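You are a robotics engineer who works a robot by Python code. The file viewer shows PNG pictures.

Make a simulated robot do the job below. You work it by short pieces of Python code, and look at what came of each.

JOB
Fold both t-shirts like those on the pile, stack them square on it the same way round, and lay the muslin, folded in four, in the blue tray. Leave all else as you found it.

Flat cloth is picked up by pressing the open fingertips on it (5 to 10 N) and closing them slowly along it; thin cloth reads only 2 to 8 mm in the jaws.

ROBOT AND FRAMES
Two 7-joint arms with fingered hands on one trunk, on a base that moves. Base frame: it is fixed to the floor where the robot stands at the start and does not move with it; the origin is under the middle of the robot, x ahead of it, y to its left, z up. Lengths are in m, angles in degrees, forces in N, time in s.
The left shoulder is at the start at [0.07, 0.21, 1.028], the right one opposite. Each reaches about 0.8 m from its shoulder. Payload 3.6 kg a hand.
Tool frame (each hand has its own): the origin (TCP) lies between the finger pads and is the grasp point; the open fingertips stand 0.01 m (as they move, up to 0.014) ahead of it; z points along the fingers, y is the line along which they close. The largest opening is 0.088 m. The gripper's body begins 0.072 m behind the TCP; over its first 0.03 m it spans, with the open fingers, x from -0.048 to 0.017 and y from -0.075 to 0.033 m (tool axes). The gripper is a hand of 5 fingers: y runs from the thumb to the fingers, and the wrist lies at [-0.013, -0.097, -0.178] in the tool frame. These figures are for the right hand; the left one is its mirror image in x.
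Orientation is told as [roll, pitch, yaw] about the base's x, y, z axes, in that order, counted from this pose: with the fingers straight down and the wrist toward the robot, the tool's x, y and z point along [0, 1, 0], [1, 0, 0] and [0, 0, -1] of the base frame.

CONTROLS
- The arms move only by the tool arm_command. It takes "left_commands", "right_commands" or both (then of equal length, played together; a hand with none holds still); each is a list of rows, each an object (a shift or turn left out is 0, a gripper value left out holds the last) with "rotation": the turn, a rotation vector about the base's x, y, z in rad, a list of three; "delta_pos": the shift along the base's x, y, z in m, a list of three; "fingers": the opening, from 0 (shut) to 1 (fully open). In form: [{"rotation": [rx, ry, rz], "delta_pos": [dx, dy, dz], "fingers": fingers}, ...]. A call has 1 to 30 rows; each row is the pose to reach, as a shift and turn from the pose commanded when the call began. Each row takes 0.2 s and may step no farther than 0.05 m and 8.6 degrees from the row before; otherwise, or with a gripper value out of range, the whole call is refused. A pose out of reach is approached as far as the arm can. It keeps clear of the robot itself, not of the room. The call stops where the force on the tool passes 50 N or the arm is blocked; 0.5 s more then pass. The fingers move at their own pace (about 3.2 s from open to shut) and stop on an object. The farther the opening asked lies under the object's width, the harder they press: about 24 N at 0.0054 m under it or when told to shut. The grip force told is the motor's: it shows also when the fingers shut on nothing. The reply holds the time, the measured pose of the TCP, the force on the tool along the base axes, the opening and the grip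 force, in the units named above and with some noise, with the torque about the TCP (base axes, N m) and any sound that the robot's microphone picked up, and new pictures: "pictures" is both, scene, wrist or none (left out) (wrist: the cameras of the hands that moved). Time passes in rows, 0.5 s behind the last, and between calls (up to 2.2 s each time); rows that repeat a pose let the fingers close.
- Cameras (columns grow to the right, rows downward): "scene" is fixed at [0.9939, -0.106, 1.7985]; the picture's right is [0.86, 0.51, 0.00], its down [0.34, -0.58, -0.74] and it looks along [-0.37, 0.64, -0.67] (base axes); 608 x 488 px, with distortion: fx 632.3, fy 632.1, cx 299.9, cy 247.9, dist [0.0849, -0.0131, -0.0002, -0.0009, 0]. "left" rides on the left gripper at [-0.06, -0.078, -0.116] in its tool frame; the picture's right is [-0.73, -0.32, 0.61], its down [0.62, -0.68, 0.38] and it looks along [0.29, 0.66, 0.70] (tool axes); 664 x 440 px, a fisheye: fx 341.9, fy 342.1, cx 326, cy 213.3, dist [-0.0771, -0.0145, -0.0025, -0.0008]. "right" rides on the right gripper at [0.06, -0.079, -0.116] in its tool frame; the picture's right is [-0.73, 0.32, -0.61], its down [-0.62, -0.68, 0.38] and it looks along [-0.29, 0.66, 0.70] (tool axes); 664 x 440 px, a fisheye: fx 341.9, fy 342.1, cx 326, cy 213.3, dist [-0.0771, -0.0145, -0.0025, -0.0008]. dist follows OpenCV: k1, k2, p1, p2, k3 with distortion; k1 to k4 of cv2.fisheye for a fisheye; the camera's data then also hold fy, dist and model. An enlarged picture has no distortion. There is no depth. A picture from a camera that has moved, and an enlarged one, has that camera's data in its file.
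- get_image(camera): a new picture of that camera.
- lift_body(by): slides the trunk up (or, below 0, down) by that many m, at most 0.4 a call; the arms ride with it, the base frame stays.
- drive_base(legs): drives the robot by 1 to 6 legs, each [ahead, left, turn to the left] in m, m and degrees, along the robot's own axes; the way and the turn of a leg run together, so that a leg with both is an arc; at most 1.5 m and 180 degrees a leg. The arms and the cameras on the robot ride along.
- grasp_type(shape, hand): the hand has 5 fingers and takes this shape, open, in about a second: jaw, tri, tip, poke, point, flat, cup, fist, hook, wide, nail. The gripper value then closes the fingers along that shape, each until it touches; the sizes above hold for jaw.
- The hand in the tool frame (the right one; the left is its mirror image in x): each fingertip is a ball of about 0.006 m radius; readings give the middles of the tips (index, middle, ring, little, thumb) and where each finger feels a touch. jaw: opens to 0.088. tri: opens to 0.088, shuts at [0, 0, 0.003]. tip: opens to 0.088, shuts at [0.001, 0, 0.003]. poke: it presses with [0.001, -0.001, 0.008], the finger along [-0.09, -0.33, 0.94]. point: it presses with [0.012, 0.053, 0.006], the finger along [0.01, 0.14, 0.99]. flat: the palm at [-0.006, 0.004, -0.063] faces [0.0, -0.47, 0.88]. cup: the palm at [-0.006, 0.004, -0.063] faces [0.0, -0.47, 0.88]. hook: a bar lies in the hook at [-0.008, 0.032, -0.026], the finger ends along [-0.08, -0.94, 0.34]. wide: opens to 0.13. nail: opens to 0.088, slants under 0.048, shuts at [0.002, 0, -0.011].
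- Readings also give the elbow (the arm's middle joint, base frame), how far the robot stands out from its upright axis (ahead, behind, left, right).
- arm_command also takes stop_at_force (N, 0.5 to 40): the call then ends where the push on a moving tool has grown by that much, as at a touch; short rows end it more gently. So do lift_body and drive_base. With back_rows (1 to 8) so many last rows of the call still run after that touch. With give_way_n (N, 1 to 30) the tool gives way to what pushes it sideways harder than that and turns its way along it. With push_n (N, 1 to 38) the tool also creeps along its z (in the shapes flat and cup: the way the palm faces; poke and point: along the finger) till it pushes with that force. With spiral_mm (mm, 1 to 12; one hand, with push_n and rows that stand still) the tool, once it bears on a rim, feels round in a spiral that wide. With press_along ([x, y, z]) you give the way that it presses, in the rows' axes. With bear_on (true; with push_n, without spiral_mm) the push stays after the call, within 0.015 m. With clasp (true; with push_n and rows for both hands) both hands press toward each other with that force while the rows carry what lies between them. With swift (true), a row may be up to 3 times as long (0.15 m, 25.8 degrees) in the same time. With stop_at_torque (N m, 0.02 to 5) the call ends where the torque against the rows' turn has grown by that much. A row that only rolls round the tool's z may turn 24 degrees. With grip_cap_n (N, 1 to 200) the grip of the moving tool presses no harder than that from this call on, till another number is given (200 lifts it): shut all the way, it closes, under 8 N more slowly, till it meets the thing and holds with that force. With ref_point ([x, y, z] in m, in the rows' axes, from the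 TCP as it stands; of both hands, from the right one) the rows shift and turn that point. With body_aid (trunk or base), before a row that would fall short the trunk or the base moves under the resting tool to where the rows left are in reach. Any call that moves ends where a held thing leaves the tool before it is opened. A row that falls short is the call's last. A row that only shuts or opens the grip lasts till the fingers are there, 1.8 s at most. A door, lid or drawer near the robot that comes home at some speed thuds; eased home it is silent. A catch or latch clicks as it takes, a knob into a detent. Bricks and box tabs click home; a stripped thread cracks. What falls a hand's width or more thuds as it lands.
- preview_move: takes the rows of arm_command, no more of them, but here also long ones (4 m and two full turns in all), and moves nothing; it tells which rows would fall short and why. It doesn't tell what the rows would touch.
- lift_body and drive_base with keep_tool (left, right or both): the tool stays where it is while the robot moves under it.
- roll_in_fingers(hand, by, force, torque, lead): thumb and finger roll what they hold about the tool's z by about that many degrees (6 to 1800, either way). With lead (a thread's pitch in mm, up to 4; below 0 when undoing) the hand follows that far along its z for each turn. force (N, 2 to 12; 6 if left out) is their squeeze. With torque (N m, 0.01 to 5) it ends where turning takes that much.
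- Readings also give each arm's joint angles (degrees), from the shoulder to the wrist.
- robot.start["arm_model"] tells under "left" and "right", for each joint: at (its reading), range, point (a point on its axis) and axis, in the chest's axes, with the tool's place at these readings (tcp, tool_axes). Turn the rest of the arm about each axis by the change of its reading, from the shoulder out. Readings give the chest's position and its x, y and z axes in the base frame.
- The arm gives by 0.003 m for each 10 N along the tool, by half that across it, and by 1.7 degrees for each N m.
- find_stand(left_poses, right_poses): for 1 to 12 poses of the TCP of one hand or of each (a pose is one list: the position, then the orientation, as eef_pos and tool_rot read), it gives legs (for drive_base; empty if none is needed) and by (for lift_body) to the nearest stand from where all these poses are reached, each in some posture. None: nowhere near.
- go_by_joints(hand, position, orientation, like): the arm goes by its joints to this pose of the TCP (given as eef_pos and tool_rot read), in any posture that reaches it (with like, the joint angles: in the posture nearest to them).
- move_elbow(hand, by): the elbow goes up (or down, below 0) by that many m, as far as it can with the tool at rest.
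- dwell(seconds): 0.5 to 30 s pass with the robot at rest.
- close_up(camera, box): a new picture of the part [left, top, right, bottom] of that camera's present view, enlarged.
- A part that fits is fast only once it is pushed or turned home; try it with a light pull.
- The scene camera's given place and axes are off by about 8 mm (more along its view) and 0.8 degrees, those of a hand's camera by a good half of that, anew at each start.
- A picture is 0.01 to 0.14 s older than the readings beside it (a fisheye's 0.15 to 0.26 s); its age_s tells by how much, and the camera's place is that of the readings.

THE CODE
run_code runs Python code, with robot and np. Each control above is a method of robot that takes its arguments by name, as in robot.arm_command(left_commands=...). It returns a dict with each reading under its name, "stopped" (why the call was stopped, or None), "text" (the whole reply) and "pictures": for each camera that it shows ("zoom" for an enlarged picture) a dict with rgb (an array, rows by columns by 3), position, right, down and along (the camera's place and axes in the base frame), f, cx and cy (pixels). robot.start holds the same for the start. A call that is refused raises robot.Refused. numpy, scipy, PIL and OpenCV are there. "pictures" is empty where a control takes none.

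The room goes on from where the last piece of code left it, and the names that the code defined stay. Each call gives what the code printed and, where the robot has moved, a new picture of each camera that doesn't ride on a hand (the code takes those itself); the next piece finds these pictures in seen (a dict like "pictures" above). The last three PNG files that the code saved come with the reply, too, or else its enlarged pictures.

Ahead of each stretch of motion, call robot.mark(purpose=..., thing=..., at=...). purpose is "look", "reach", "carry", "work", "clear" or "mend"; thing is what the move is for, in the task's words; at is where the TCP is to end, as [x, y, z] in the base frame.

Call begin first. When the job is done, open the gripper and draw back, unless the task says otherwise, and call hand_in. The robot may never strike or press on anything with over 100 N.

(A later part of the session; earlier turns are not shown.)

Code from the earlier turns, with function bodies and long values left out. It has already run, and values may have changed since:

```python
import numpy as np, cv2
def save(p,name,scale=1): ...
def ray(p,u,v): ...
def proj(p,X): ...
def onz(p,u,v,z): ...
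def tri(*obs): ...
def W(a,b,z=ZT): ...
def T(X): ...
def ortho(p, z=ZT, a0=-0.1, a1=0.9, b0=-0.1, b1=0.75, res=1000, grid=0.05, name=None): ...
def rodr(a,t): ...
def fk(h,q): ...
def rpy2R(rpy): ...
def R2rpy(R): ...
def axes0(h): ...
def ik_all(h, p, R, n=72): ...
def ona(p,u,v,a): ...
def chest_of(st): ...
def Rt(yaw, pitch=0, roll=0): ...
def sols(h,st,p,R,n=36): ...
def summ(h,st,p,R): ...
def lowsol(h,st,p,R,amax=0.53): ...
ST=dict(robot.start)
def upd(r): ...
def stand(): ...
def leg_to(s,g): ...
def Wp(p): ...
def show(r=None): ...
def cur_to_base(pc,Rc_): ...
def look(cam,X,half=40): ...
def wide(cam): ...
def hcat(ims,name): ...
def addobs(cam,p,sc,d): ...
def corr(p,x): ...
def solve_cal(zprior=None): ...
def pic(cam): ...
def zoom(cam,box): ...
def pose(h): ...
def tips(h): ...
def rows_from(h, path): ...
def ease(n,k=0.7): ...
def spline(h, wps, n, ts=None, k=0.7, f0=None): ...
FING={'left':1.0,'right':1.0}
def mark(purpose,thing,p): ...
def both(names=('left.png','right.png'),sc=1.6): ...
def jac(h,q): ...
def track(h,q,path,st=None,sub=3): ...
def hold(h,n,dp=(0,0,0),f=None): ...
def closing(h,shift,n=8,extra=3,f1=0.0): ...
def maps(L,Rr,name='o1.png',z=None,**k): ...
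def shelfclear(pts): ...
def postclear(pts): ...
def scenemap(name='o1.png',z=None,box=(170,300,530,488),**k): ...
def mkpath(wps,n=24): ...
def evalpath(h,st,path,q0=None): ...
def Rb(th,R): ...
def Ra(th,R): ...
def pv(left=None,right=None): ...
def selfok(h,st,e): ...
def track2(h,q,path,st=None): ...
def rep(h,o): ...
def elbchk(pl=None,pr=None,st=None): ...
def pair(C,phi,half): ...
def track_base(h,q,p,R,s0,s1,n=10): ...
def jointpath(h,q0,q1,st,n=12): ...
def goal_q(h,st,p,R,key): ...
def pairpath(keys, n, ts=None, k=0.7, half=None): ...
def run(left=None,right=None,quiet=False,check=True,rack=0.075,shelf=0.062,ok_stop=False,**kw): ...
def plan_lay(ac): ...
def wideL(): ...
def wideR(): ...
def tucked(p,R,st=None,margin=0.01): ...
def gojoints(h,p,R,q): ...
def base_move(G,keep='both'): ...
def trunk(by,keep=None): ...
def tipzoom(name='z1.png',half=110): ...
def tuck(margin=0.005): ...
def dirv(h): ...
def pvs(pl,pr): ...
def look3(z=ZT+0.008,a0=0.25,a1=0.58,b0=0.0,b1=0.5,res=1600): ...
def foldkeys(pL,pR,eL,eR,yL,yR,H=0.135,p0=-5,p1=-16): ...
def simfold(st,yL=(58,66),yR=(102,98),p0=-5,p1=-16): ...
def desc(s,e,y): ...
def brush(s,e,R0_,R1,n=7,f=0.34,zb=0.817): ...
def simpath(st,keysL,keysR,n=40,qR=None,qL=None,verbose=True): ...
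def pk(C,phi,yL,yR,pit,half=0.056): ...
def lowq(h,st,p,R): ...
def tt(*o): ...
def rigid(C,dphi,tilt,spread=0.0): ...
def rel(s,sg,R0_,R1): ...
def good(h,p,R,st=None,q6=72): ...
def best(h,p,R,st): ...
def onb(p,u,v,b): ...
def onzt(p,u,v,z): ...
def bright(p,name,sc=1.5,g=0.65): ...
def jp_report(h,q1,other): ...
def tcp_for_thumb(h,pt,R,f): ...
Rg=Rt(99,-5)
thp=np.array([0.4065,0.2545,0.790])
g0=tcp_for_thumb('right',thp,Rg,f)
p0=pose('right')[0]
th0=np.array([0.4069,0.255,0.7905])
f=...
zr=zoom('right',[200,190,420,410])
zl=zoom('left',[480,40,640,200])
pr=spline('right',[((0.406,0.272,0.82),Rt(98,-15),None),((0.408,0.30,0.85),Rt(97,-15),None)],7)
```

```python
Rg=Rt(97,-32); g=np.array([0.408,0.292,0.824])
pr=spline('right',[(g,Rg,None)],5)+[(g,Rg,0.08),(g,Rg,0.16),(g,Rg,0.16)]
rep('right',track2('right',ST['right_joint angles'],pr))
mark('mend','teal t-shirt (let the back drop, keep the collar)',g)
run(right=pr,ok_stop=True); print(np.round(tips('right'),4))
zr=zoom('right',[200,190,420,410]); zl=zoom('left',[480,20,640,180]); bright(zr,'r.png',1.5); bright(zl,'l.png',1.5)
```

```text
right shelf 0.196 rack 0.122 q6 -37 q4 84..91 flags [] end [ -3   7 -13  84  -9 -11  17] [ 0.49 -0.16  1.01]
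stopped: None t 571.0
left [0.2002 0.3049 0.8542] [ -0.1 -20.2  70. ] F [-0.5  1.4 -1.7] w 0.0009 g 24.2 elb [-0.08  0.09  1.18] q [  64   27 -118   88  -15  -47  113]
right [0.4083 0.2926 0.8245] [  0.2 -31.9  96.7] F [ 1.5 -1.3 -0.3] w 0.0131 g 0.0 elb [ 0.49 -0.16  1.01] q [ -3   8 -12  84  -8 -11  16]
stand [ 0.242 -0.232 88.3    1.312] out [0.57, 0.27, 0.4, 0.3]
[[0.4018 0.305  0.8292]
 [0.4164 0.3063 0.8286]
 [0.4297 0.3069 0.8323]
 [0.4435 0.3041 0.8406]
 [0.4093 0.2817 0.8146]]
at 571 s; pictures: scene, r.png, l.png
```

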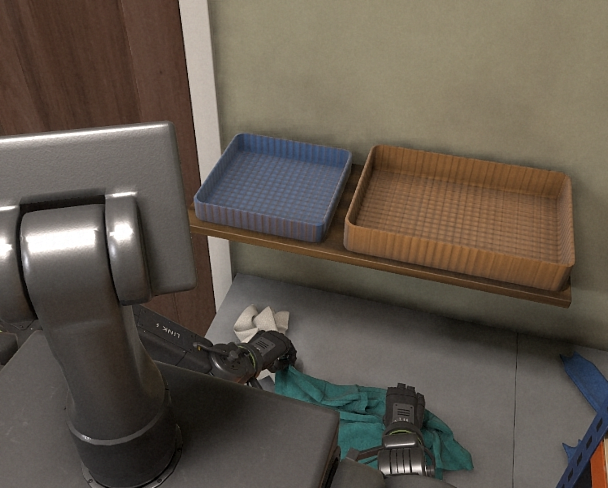

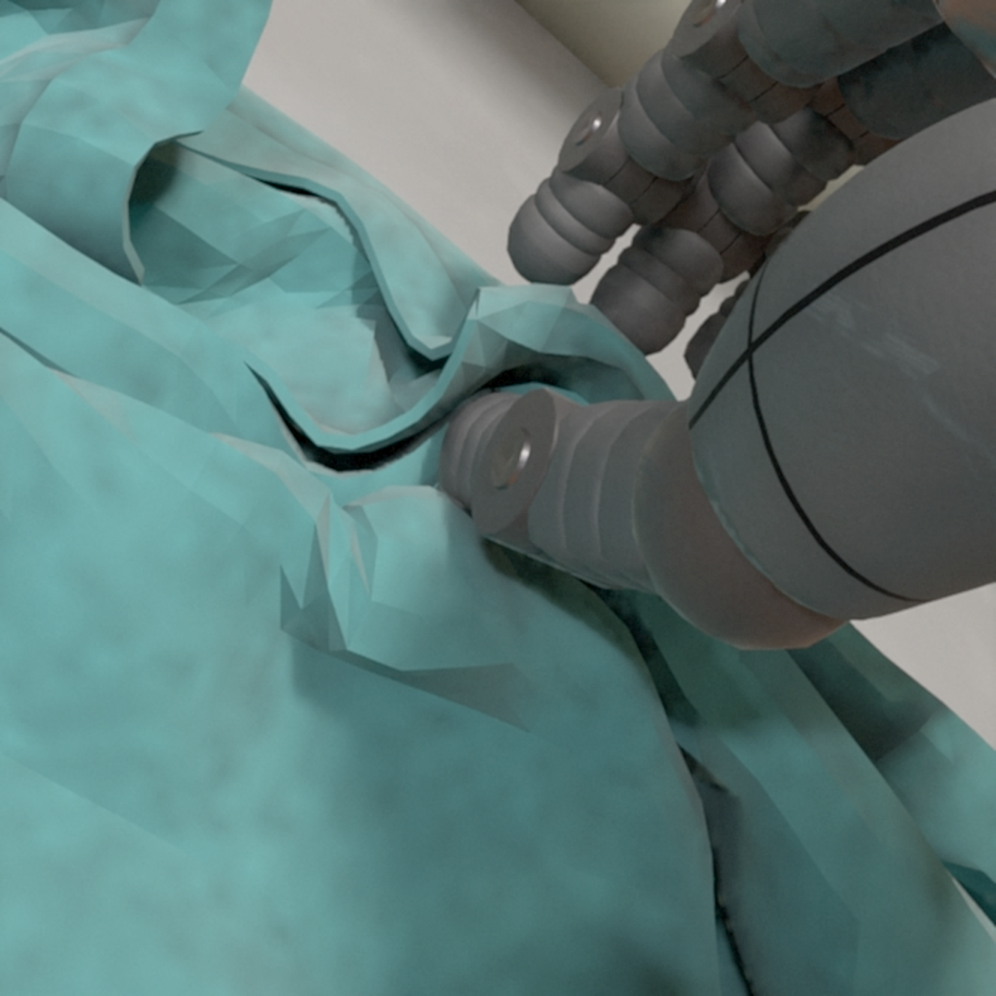

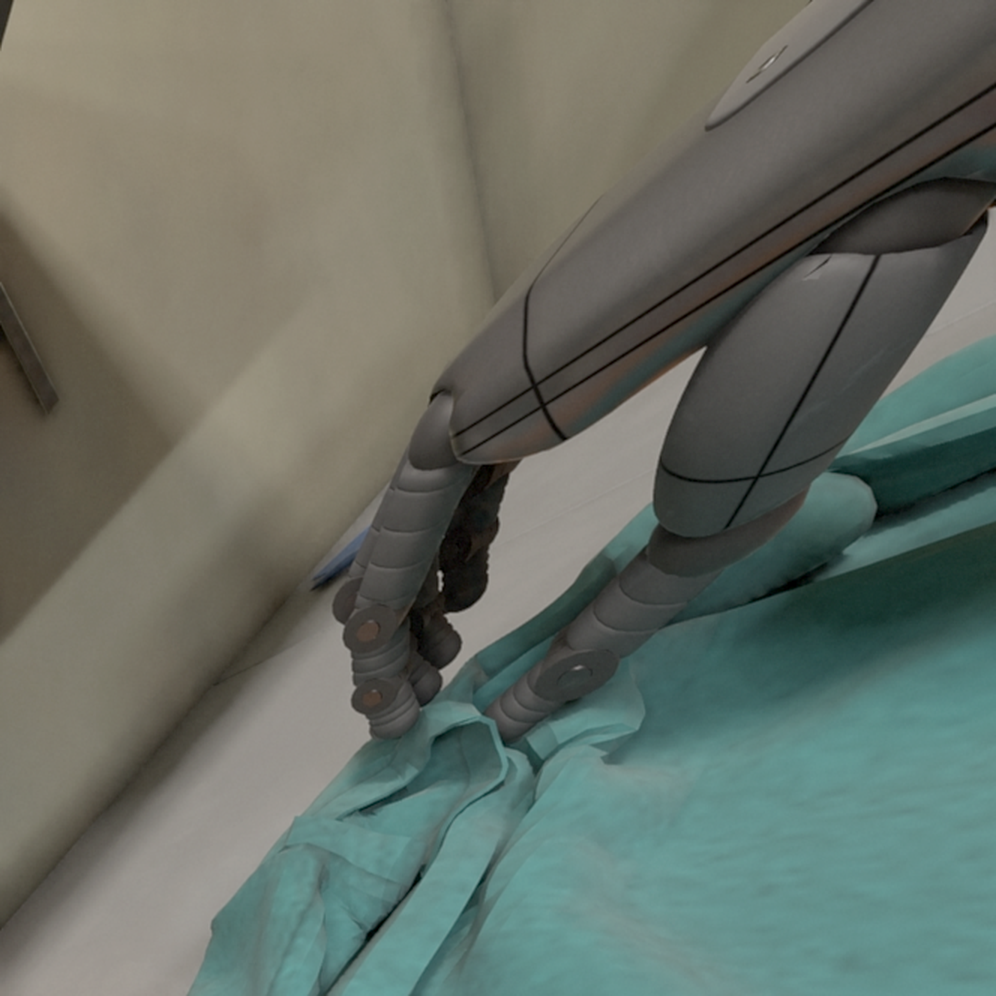

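```python
for nm,a_,b_ in (('collar corner',(478,292),(480,717)),('back band low',(340,447),(505,775)),('front band kink',(435,355),(432,740)),('wrinkle near',(430,487),(600,748)),('wrinkle L',(340,480),(530,770))):
    print(nm,tt((zr,a_[0]/1.5,a_[1]/1.5),(zl,b_[0]/1.5,b_[1]/1.5)))
zr3=zoom('right',[280,230,370,320]); zl3=zoom('left',[530,90,600,160]); bright(zr3,'r.png',1.5); bright(zl3,'l.png',1.5)
```

```text
collar corner (array([0.393, 0.278, 0.828]), [0.0012, 0.0012])
back band low (array([0.394, 0.277, 0.805]), [0.0009, 0.0009])
front band kink (array([0.4  , 0.294, 0.815]), [0.003, 0.003])
wrinkle near (array([0.396, 0.26 , 0.813]), [0.0065, 0.0065])
wrinkle L (array([0.396, 0.272, 0.805]), [0.0012, 0.0012])
at 571 s; pictures: r.png, l.png
```

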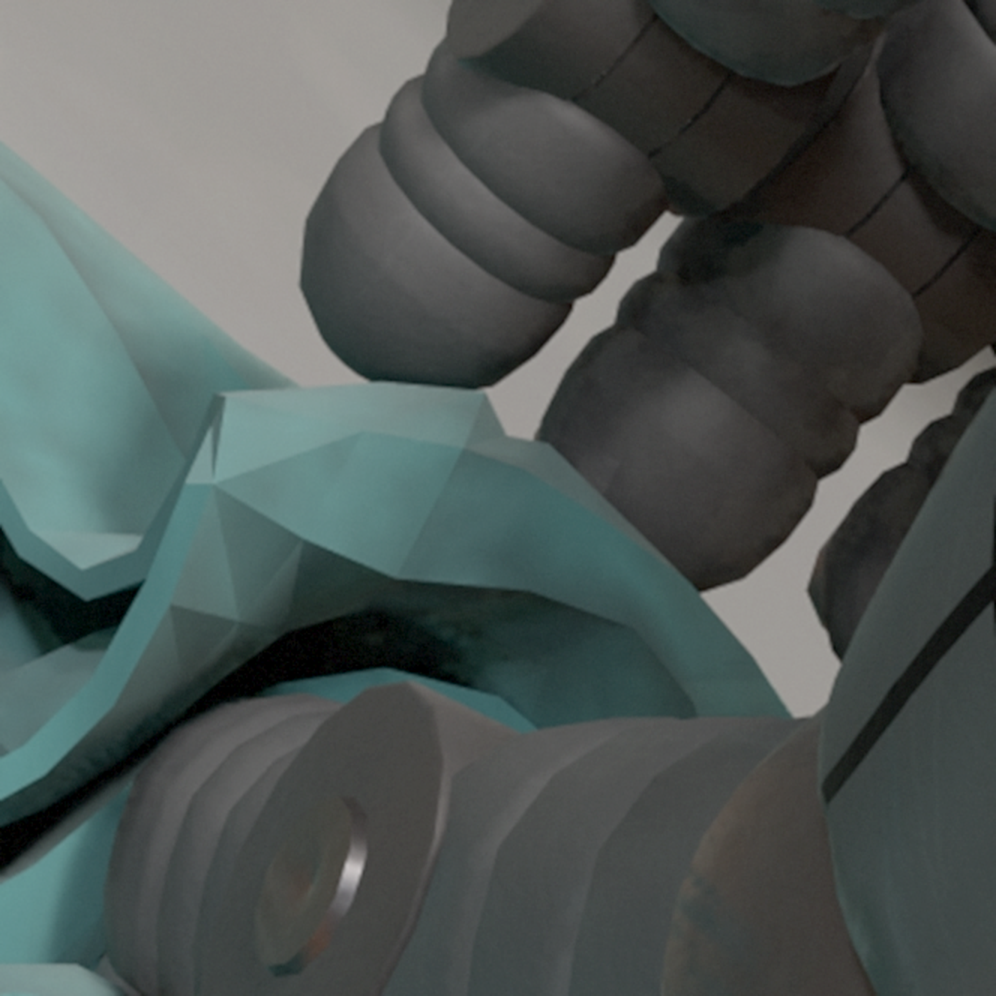

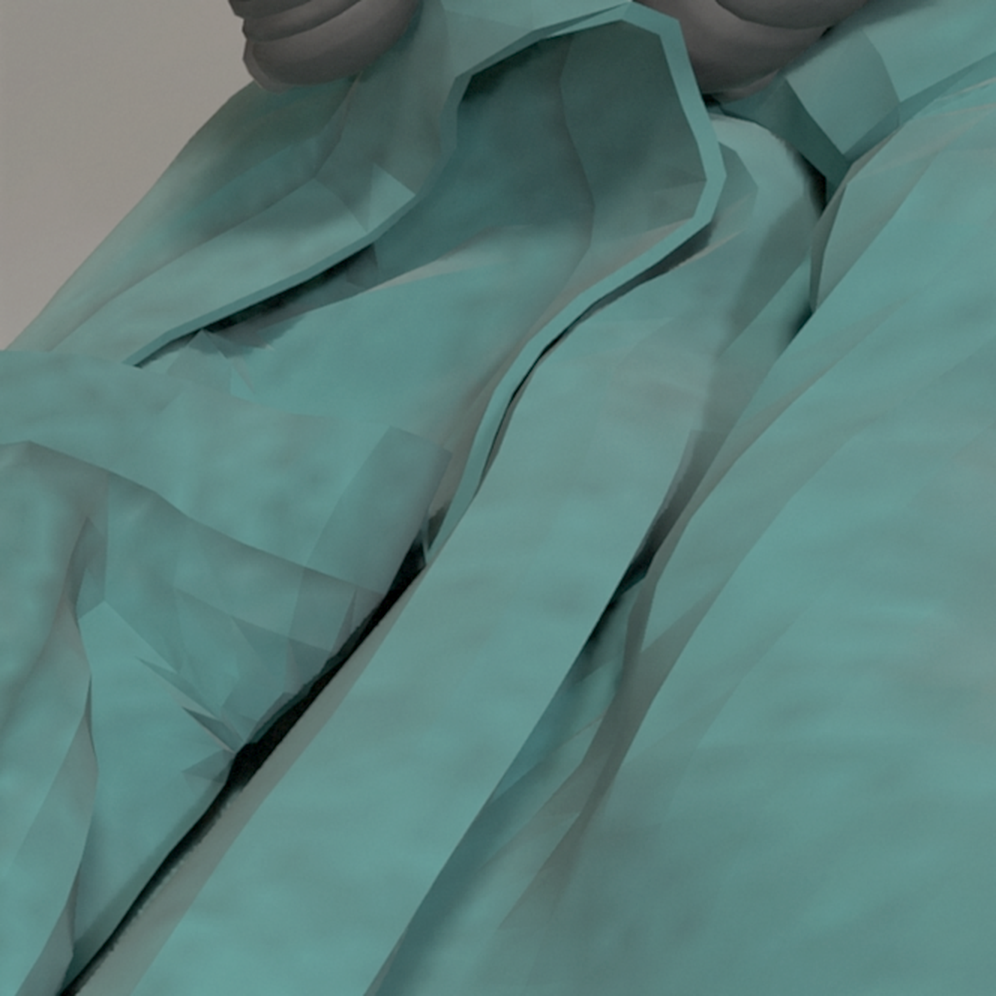

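```python
p0,Rg=pose('right')
seq=[((-0.001,-0.001,0.004),0.16),((-0.002,0.003,0.007),0.16),((-0.002,0.007,0.008),0.12),((-0.002,0.006,0.008),0.06),((-0.002,0.005,0.008),0.0)]
pr=[(p0+np.array(d),Rg,f) for d,f in seq]; pr+=[pr[-1]]*3
run(right=pr,ok_stop=True)
if ST['right_finger_force']>15:
    pr=spline('right',[((0.408,0.335,0.858),Rt(97,-26),None)],6)
    mark('work','teal t-shirt (turn the collar flap back)',(0.415,0.42,0.81))
    run(right=pr,ok_stop=True)
L,Rr=both(names=('l.png','r.png'))
```

```text
stopped: None t 573.0
left [0.2002 0.3048 0.8543] [ -0.1 -20.2  70. ] F [-0.8  1.6 -1.6] w 0.0009 g 23.3 elb [-0.08  0.09  1.18] q [  64   27 -118   89  -15  -48  113]
right [0.4068 0.2969 0.8328] [  0.2 -31.9  96.7] F [ 1.7 -1.4 -0.5] w 0.0053 g 24.0 elb [ 0.49 -0.16  1.01] q [ -3   8 -13  85  -8 -13  16]
stand [ 0.242 -0.232 88.3    1.312] out [0.57, 0.27, 0.4, 0.3]
stopped: None t 574.8
left [0.2003 0.3049 0.8543] [ -0.1 -20.2  70. ] F [-0.9  1.5 -1.7] w 0.0009 g 23.4 elb [-0.08  0.09  1.18] q [  64   27 -118   89  -15  -48  113]
right [0.4079 0.3348 0.8574] [ -0.1 -26.1  97.2] F [ 1.  -1.5 -0.1] w 0.0017 g 24.2 elb [ 0.5  -0.11  1.01] q [  6  11 -17  85  -2 -26  16]
stand [ 0.242 -0.232 88.3    1.312] out [0.6, 0.27, 0.4, 0.32]
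at 575 s; pictures: scene, l.png, r.png
```

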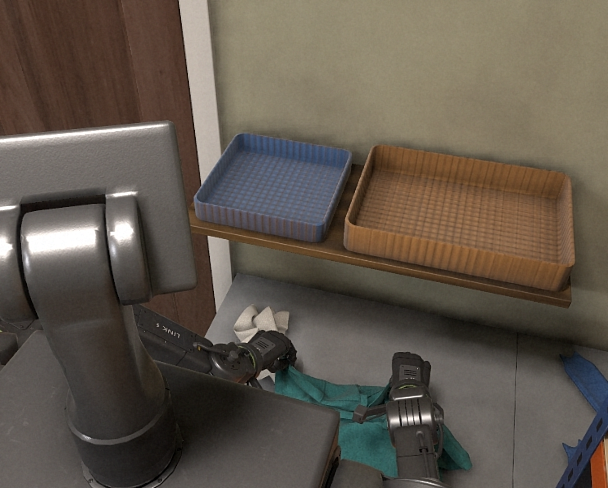

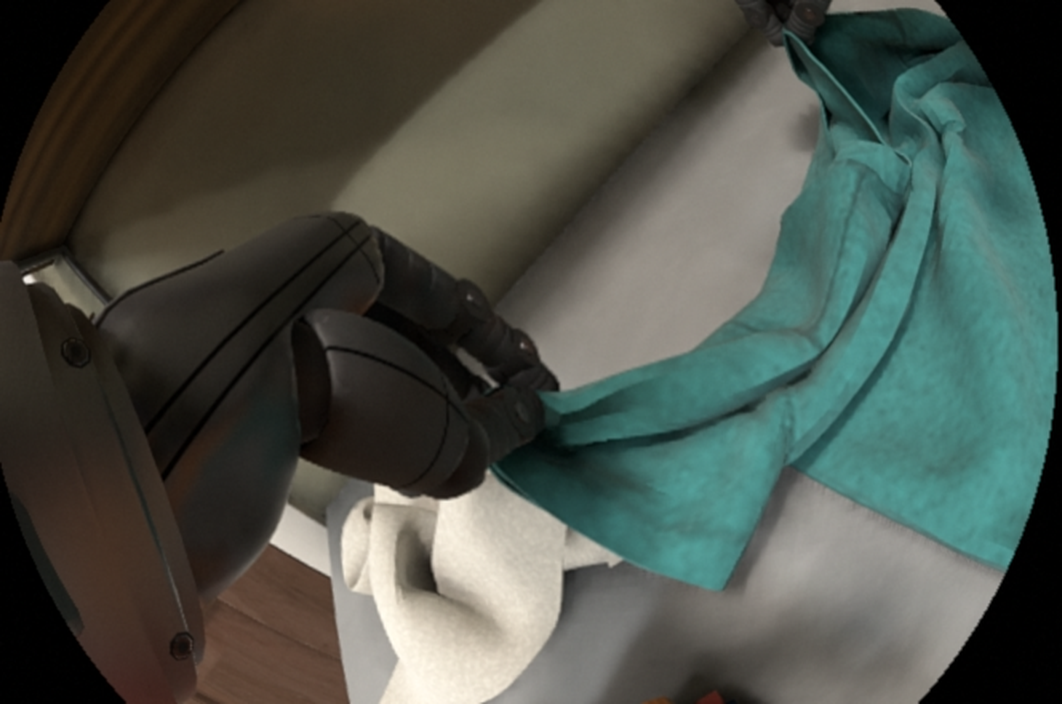

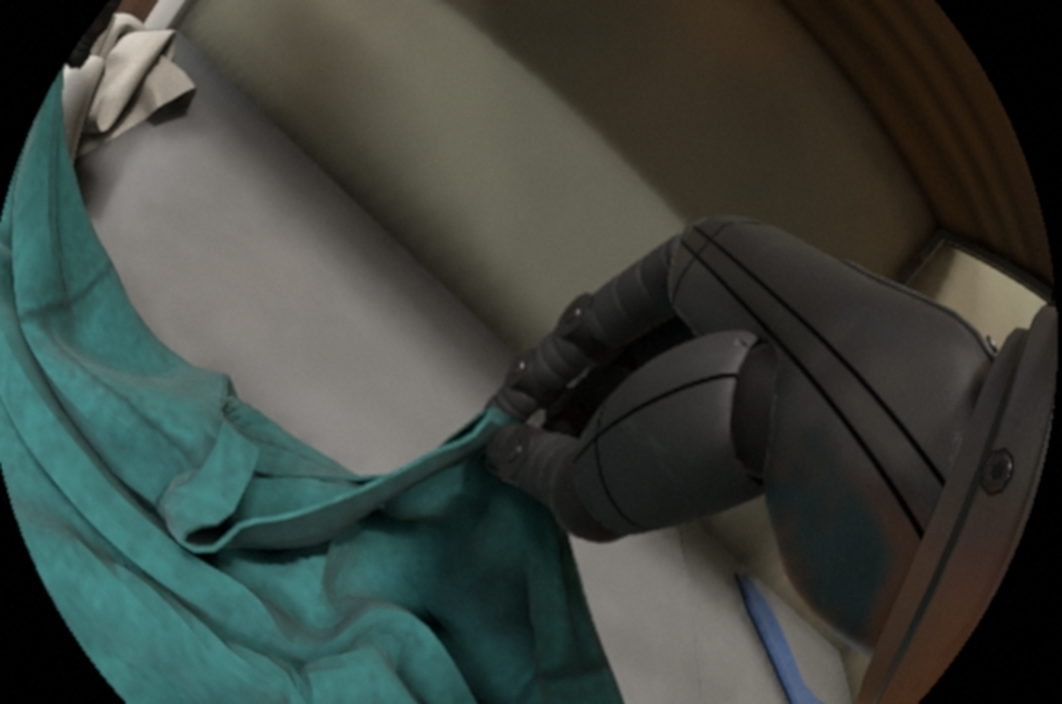

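```python
pr=spline('right',[((0.414,0.385,0.852),Rt(96,-24),None),((0.421,0.438,0.826),Rt(94,-22),None)],11)
pl=spline('left',[((0.179,0.352,0.852),Rt(70,-20),None)],11)
rep('right',track2('right',ST['right_joint angles'],pr))
run(left=pl,right=pr,ok_stop=True)
L,Rr=both(names=('l.png','r.png')); zs=scenemap('o1.png',z=0.80,box=(260,290,500,488),a0=0.12,a1=0.66,b0=0.1,b1=0.52,res=2000)
```

```text
right shelf 0.152 rack 0.128 q6 -26 q4 43..84 flags [] end [ 32   4 -18  43   0 -15  15] [0.48 0.01 1.07]
stopped: None t 577.9
left [0.179  0.3518 0.8525] [ -0.1 -20.2  70. ] F [-0.4  0.7 -1.6] w 0.0009 g 24.4 elb [-0.08  0.1   1.18] q [  64   27 -115   79  -15  -38  113]
right [0.4203 0.4385 0.8257] [ -0.  -22.2  93.9] F [ 0.9 -1.1 -0.4] w 0.0012 g 23.4 elb [0.47 0.01 1.06] q [ 31   5 -18  44   1 -15  15]
stand [ 0.242 -0.232 88.3    1.312] out [0.71, 0.27, 0.4, 0.29]
at 579 s; pictures: scene, l.png, r.png, o1.png
```

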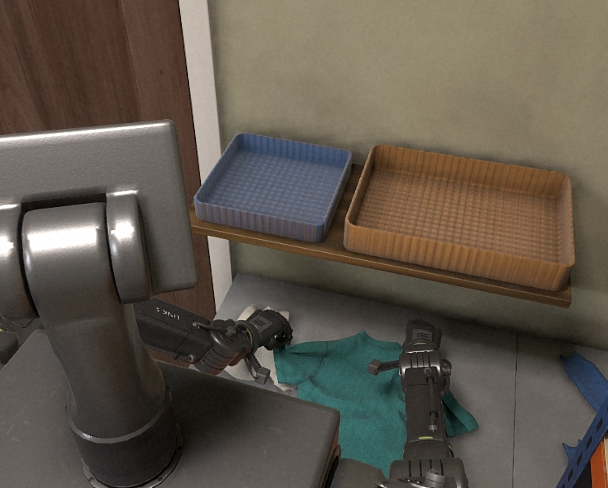

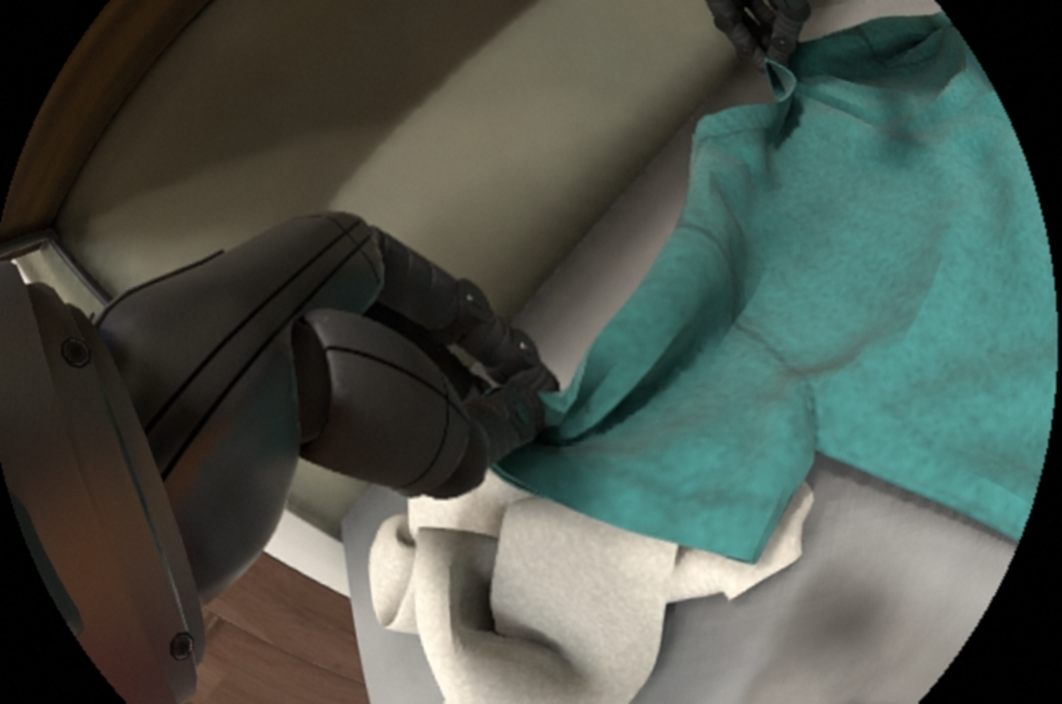

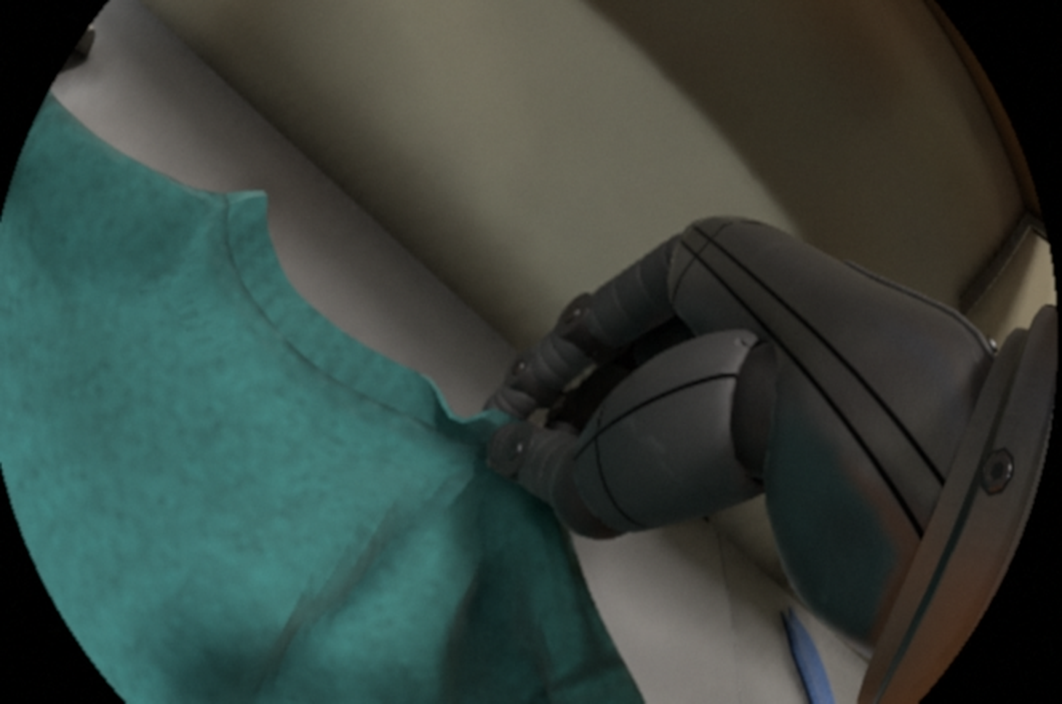

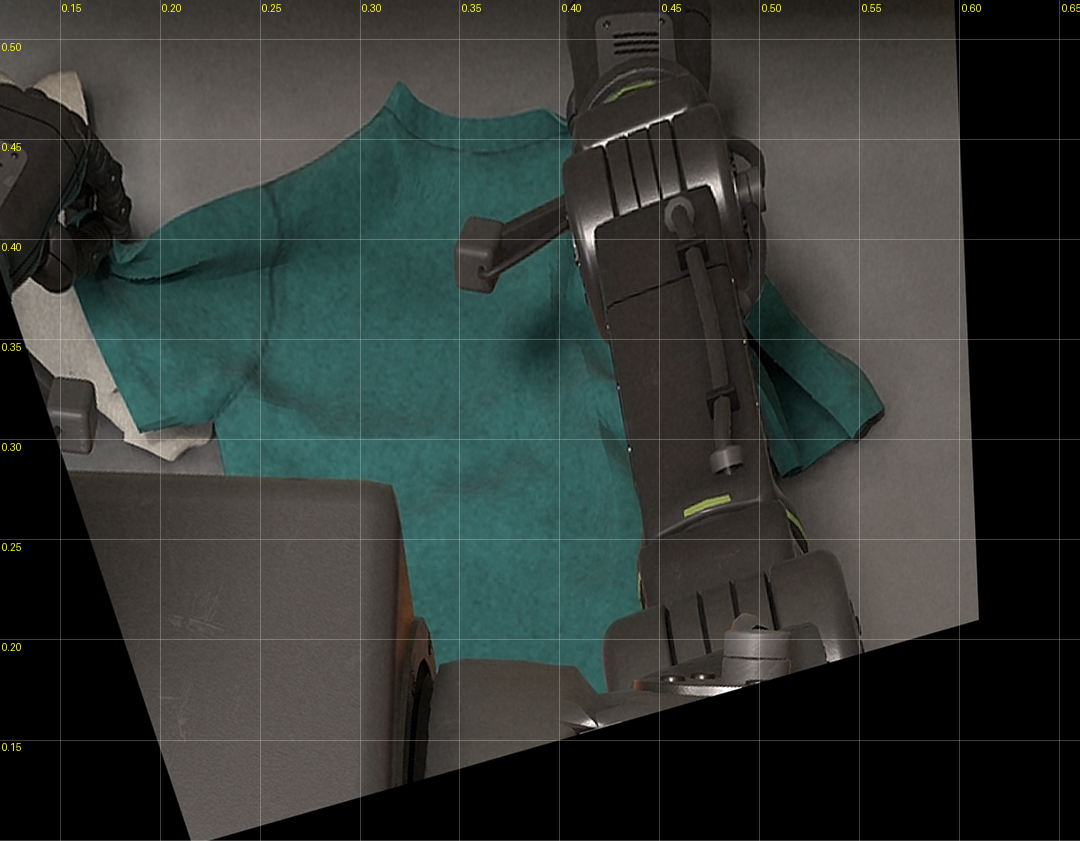

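```python
wr=[((0.423,0.437,0.811),Rt(93,-22),0.0),((0.423,0.435,0.810),Rt(93,-22),0.14),((0.423,0.431,0.815),Rt(93,-22),0.28),((0.428,0.415,0.855),Rt(90,-20),0.34),((0.47,0.345,0.885),Rt(66,-12,4),0.4),((0.52,0.30,0.885),Rt(42,-6,8),0.42)]
pr=spline('right',wr,23,ts=[0.14,0.25,0.37,0.52,0.76,1.0],k=0.3)
o=track2('right',ST['right_joint angles'],pr); rep('right',o)
mark('reach','teal t-shirt (right sleeve tip)',pr[-1][0])
run(right=pr,ok_stop=True)
L,Rr=both(names=('l.png','r.png')); zs=scenemap('o1.png',z=0.79,box=(260,290,500,488),a0=0.12,a1=0.66,b0=0.1,b1=0.52,res=2000)
```

```text
right shelf 0.122 rack 0.149 q6 -67 q4 37..94 flags [] end [  9  -2   0  94 -28 -67  51] [ 0.45 -0.09  1.01]
stopped: None t 584.8
left [0.1792 0.3519 0.8517] [ -0.1 -20.2  70. ] F [-0.7  1.1 -2. ] w 0.0009 g 24.5 elb [-0.07  0.1   1.18] q [  65   26 -117   78  -15  -38  115]
right [0.5199 0.2997 0.8855] [ 8.3 -5.9 42.1] F [-0.1 -0.7  0.2] w 0.0342 g 0.0 elb [ 0.51 -0.1   1.02] q [ 10  12 -12  95 -20 -73  63]
stand [ 0.242 -0.232 88.3    1.313] out [0.62, 0.27, 0.4, 0.33]
at 585 s; pictures: scene, l.png, r.png, o1.png
```

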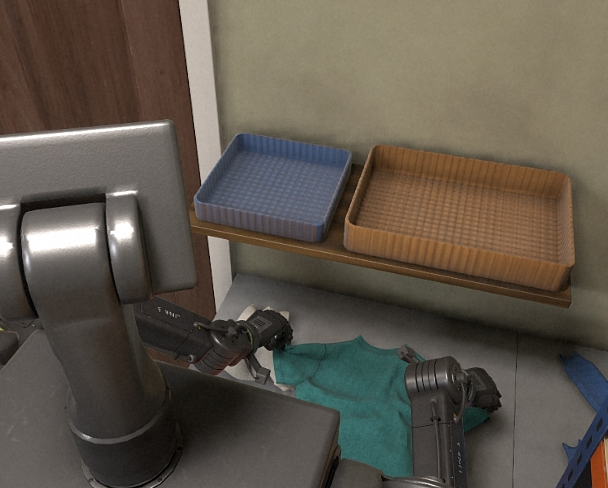

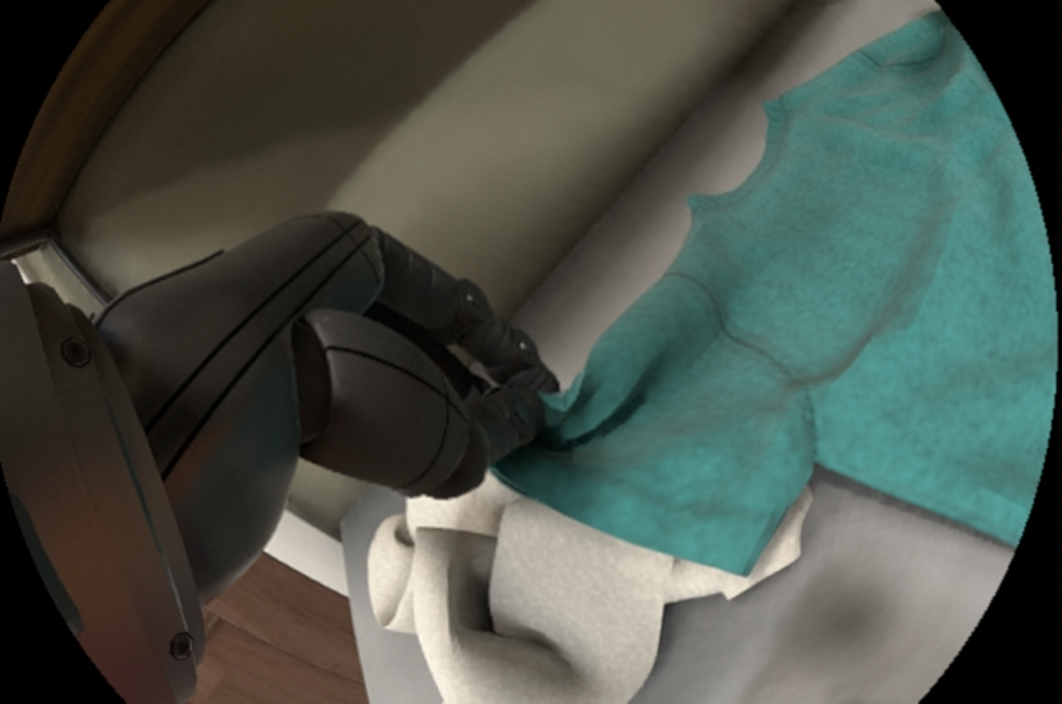

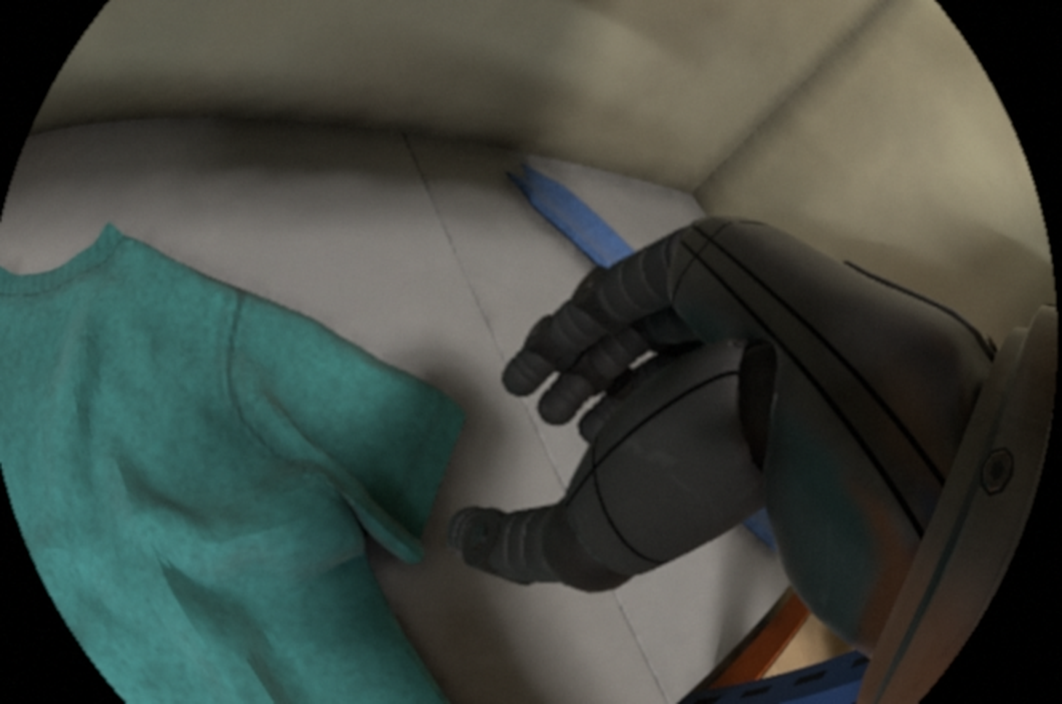

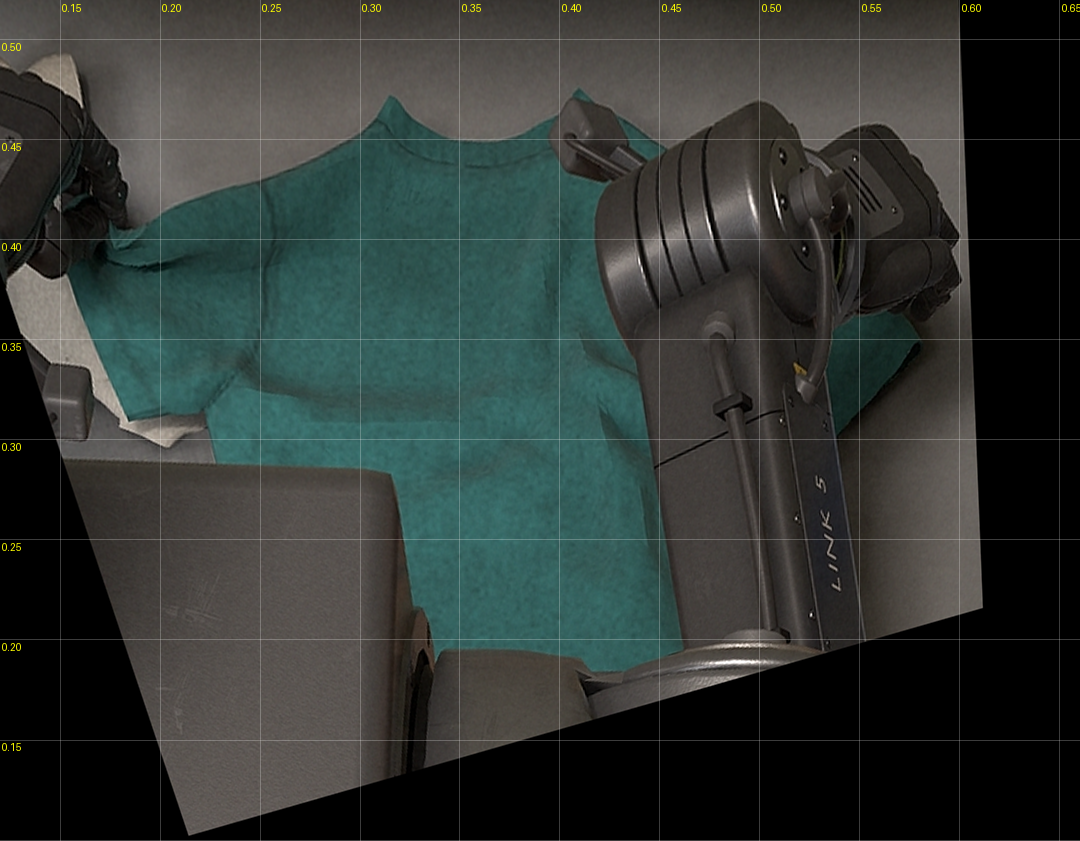

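```python
zr=zoom('right',[0,120,400,440]); zl=zoom('left',[440,120,664,440])
hcat([ortho(zl,z=0.79,a0=0.12,a1=0.62,b0=0.0,b1=0.52,res=1400),ortho(zr,z=0.79,a0=0.2,a1=0.66,b0=0.0,b1=0.52,res=1400)],'o1.png')
zr2=zoom('right',[150,180,350,380]); bright(zr2,'r.png',1.5)
print('tip',tt((Rr,465/1.6,414/1.6),(zs,)+tuple(proj(zs,Wp((0.581,0.348,0.79))))))
print('Rcollar',tt((Rr,111/1.6,224/1.6),(zs,)+tuple(proj(zs,Wp((0.4095,0.4755,0.79))))))
print('Lcollar',tt((L,690/1.6,197/1.6),(zs,)+tuple(proj(zs,Wp((0.315,0.472,0.79))))))
```

```text
tip (array([0.581, 0.347, 0.79 ]), [0.0006, 0.0006])
Rcollar (array([0.411, 0.485, 0.78 ]), [0.0015, 0.0015])
Lcollar (array([0.316, 0.462, 0.801]), [0.0008, 0.0008])
at 585 s; pictures: o1.png, r.png
```

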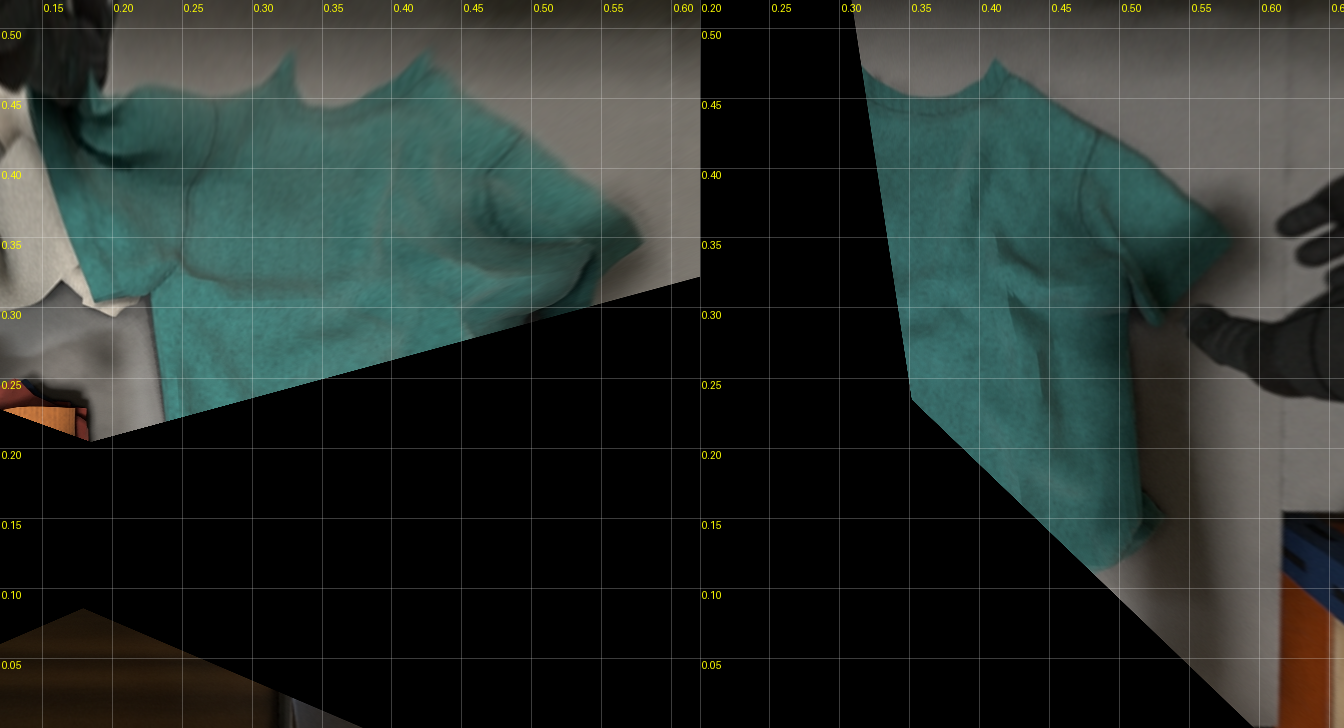

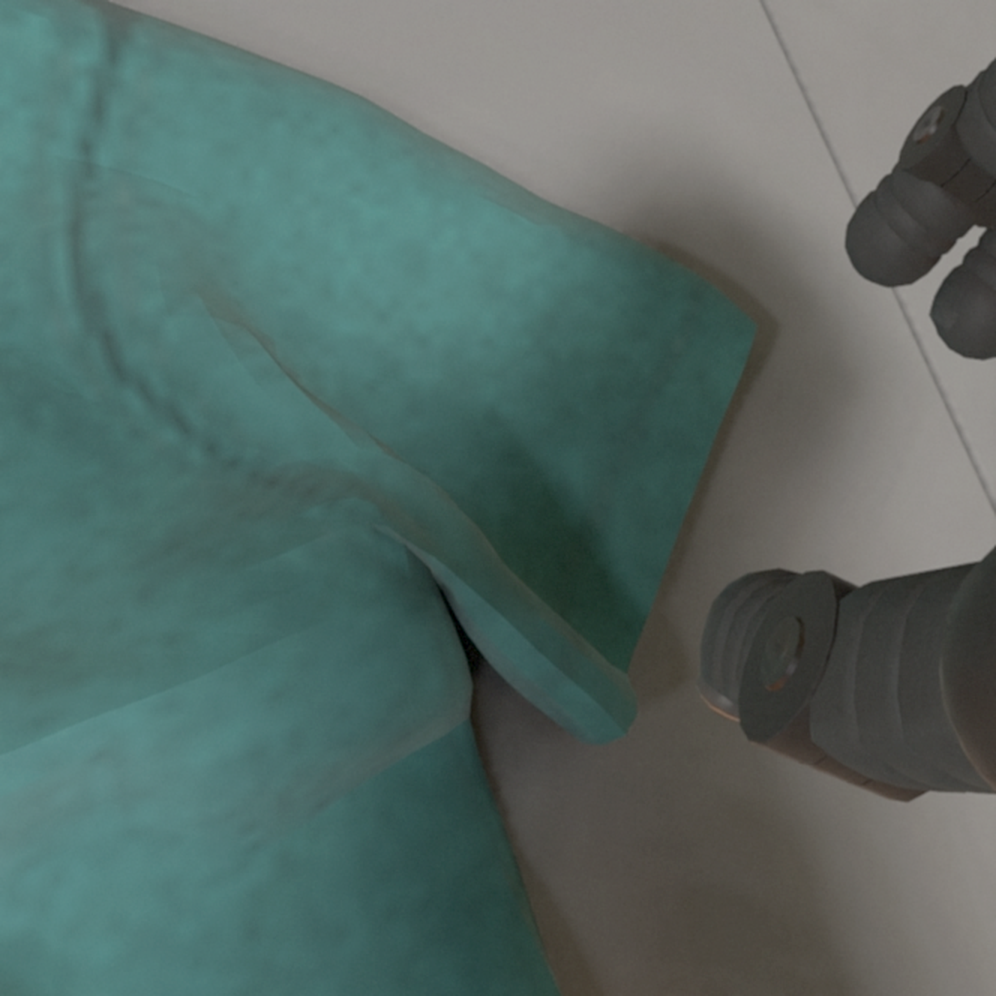

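```python
s0=stand()
for tz in (1.255,1.24):
    st=s0[:3]+(tz,)
    kR=[((0.569,0.349,0.795),Rt(10,-2,10)),((0.55,0.37,0.85),Rt(18,-6,10)),((0.46,0.385,0.89),Rt(40,-10,8)),((0.38,0.388,0.87),Rt(58,-14,4)),((0.32,0.388,0.825),Rt(68,-16,0))]
    kL=[((0.179,0.352,0.852),Rt(70,-20)),((0.25,0.375,0.885),Rt(68,-20)),((0.33,0.385,0.875),Rt(66,-20)),((0.3975,0.39,0.825),Rt(63,-20))]
    qL=track2('left',ST['left_joint angles'],[pose('left')+(None,)],st=st)[0][0]
    simpath(st,kL,kR,30,qL=qL)
    print(best('right',(0.515,0.13,0.795),Rt(20,-3,10),st),best('left',(0.255,0.09,0.795),Rt(20,-3,0),st))
```

```text
left shelf 0.118 rack 0.320 q6 -41 q4 37..90 flags [] end [  65  -12 -120   37   10  -25  100] [0.13 0.1  1.12]
  right shelf 0.077 rack 0.176 q6 -71 q4 62..79 flags [] end [ 26  -8 -26  64 -40 -58  61] [ 0.4  -0.01  1.  ]
None (np.float64(0.436), [-0.03, 0.14, 1.19], 112, -31)
  left shelf 0.118 rack 0.320 q6 -42 q4 43..92 flags [] end [  68  -10 -119   43   12  -27   99] [0.12 0.11 1.12]
  right shelf 0.077 rack 0.175 q6 -73 q4 65..82 flags [] end [ 26  -8 -27  67 -38 -60  59] [ 0.4  -0.01  0.98]
None (np.float64(0.436), [-0.03, 0.14, 1.18], 114, -32)
at 585 s; pictures: none, as the robot has not moved
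```

```python
mark('reach','teal t-shirt (right sleeve tip)',(0.569,0.349,0.795))
r=trunk(-0.057,keep='left'); show(r)
Rg=Rt(10,-2,9); c=np.array([0.569,0.347,0])
pr=spline('right',[((0.55,0.33,0.835),Rt(22,-3,9),0.45),(c+[0,0,0.818],Rg,0.45),(c+[0,0,0.800],Rg,0.45)],10)
rep('right',track2('right',ST['right_joint angles'],pr))
run(right=pr)
zr=zoom('right',[220,190,420,390]); bright(zr,'r.png',1.5); print(np.round(tips('right'),3))
```

```text
stopped: None t 586.2
left [0.1789 0.3524 0.8522] [ -0.1 -20.2  70. ] F [-0.6  1.  -1.4] w 0.0009 g 23.5 elb [-0.09  0.11  1.16] q [  74   30 -119   90   -6  -41  109]
right [0.5203 0.3002 0.829 ] [ 8.1 -5.9 42.2] F [ 1.2 -1.  -0.2] w 0.0342 g 0.1 elb [ 0.51 -0.09  0.96] q [ 10  12 -12  95 -20 -73  63]
stand [ 0.242 -0.232 88.3    1.255] out [0.62, 0.27, 0.42, 0.33]
  right shelf 0.116 rack 0.134 q6 -80 q4 63..93 flags [] end [ 28   2  -3  63 -35 -77  87] [ 0.47 -0.    1.  ]
stopped: None t 589.0
left [0.1789 0.3523 0.8516] [ -0.1 -20.2  70. ] F [-0.5  1.1 -1.4] w 0.0009 g 24.2 elb [-0.09  0.11  1.16] q [  74   30 -119   90   -7  -41  109]
right [0.5684 0.3469 0.7992] [ 8.7 -2.1  9.9] F [ 0.5 -1.   0.4] w 0.0377 g 0.0 elb [ 0.47 -0.    1.  ] q [ 28   3  -4  63 -33 -77  88]
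stand [ 0.242 -0.232 88.3    1.255] out [0.62, 0.27, 0.42, 0.37]
[[0.593 0.357 0.797]
 [0.596 0.342 0.795]
 [0.597 0.329 0.797]
 [0.602 0.316 0.805]
 [0.543 0.343 0.795]]
at 589 s; pictures: scene, r.png
```

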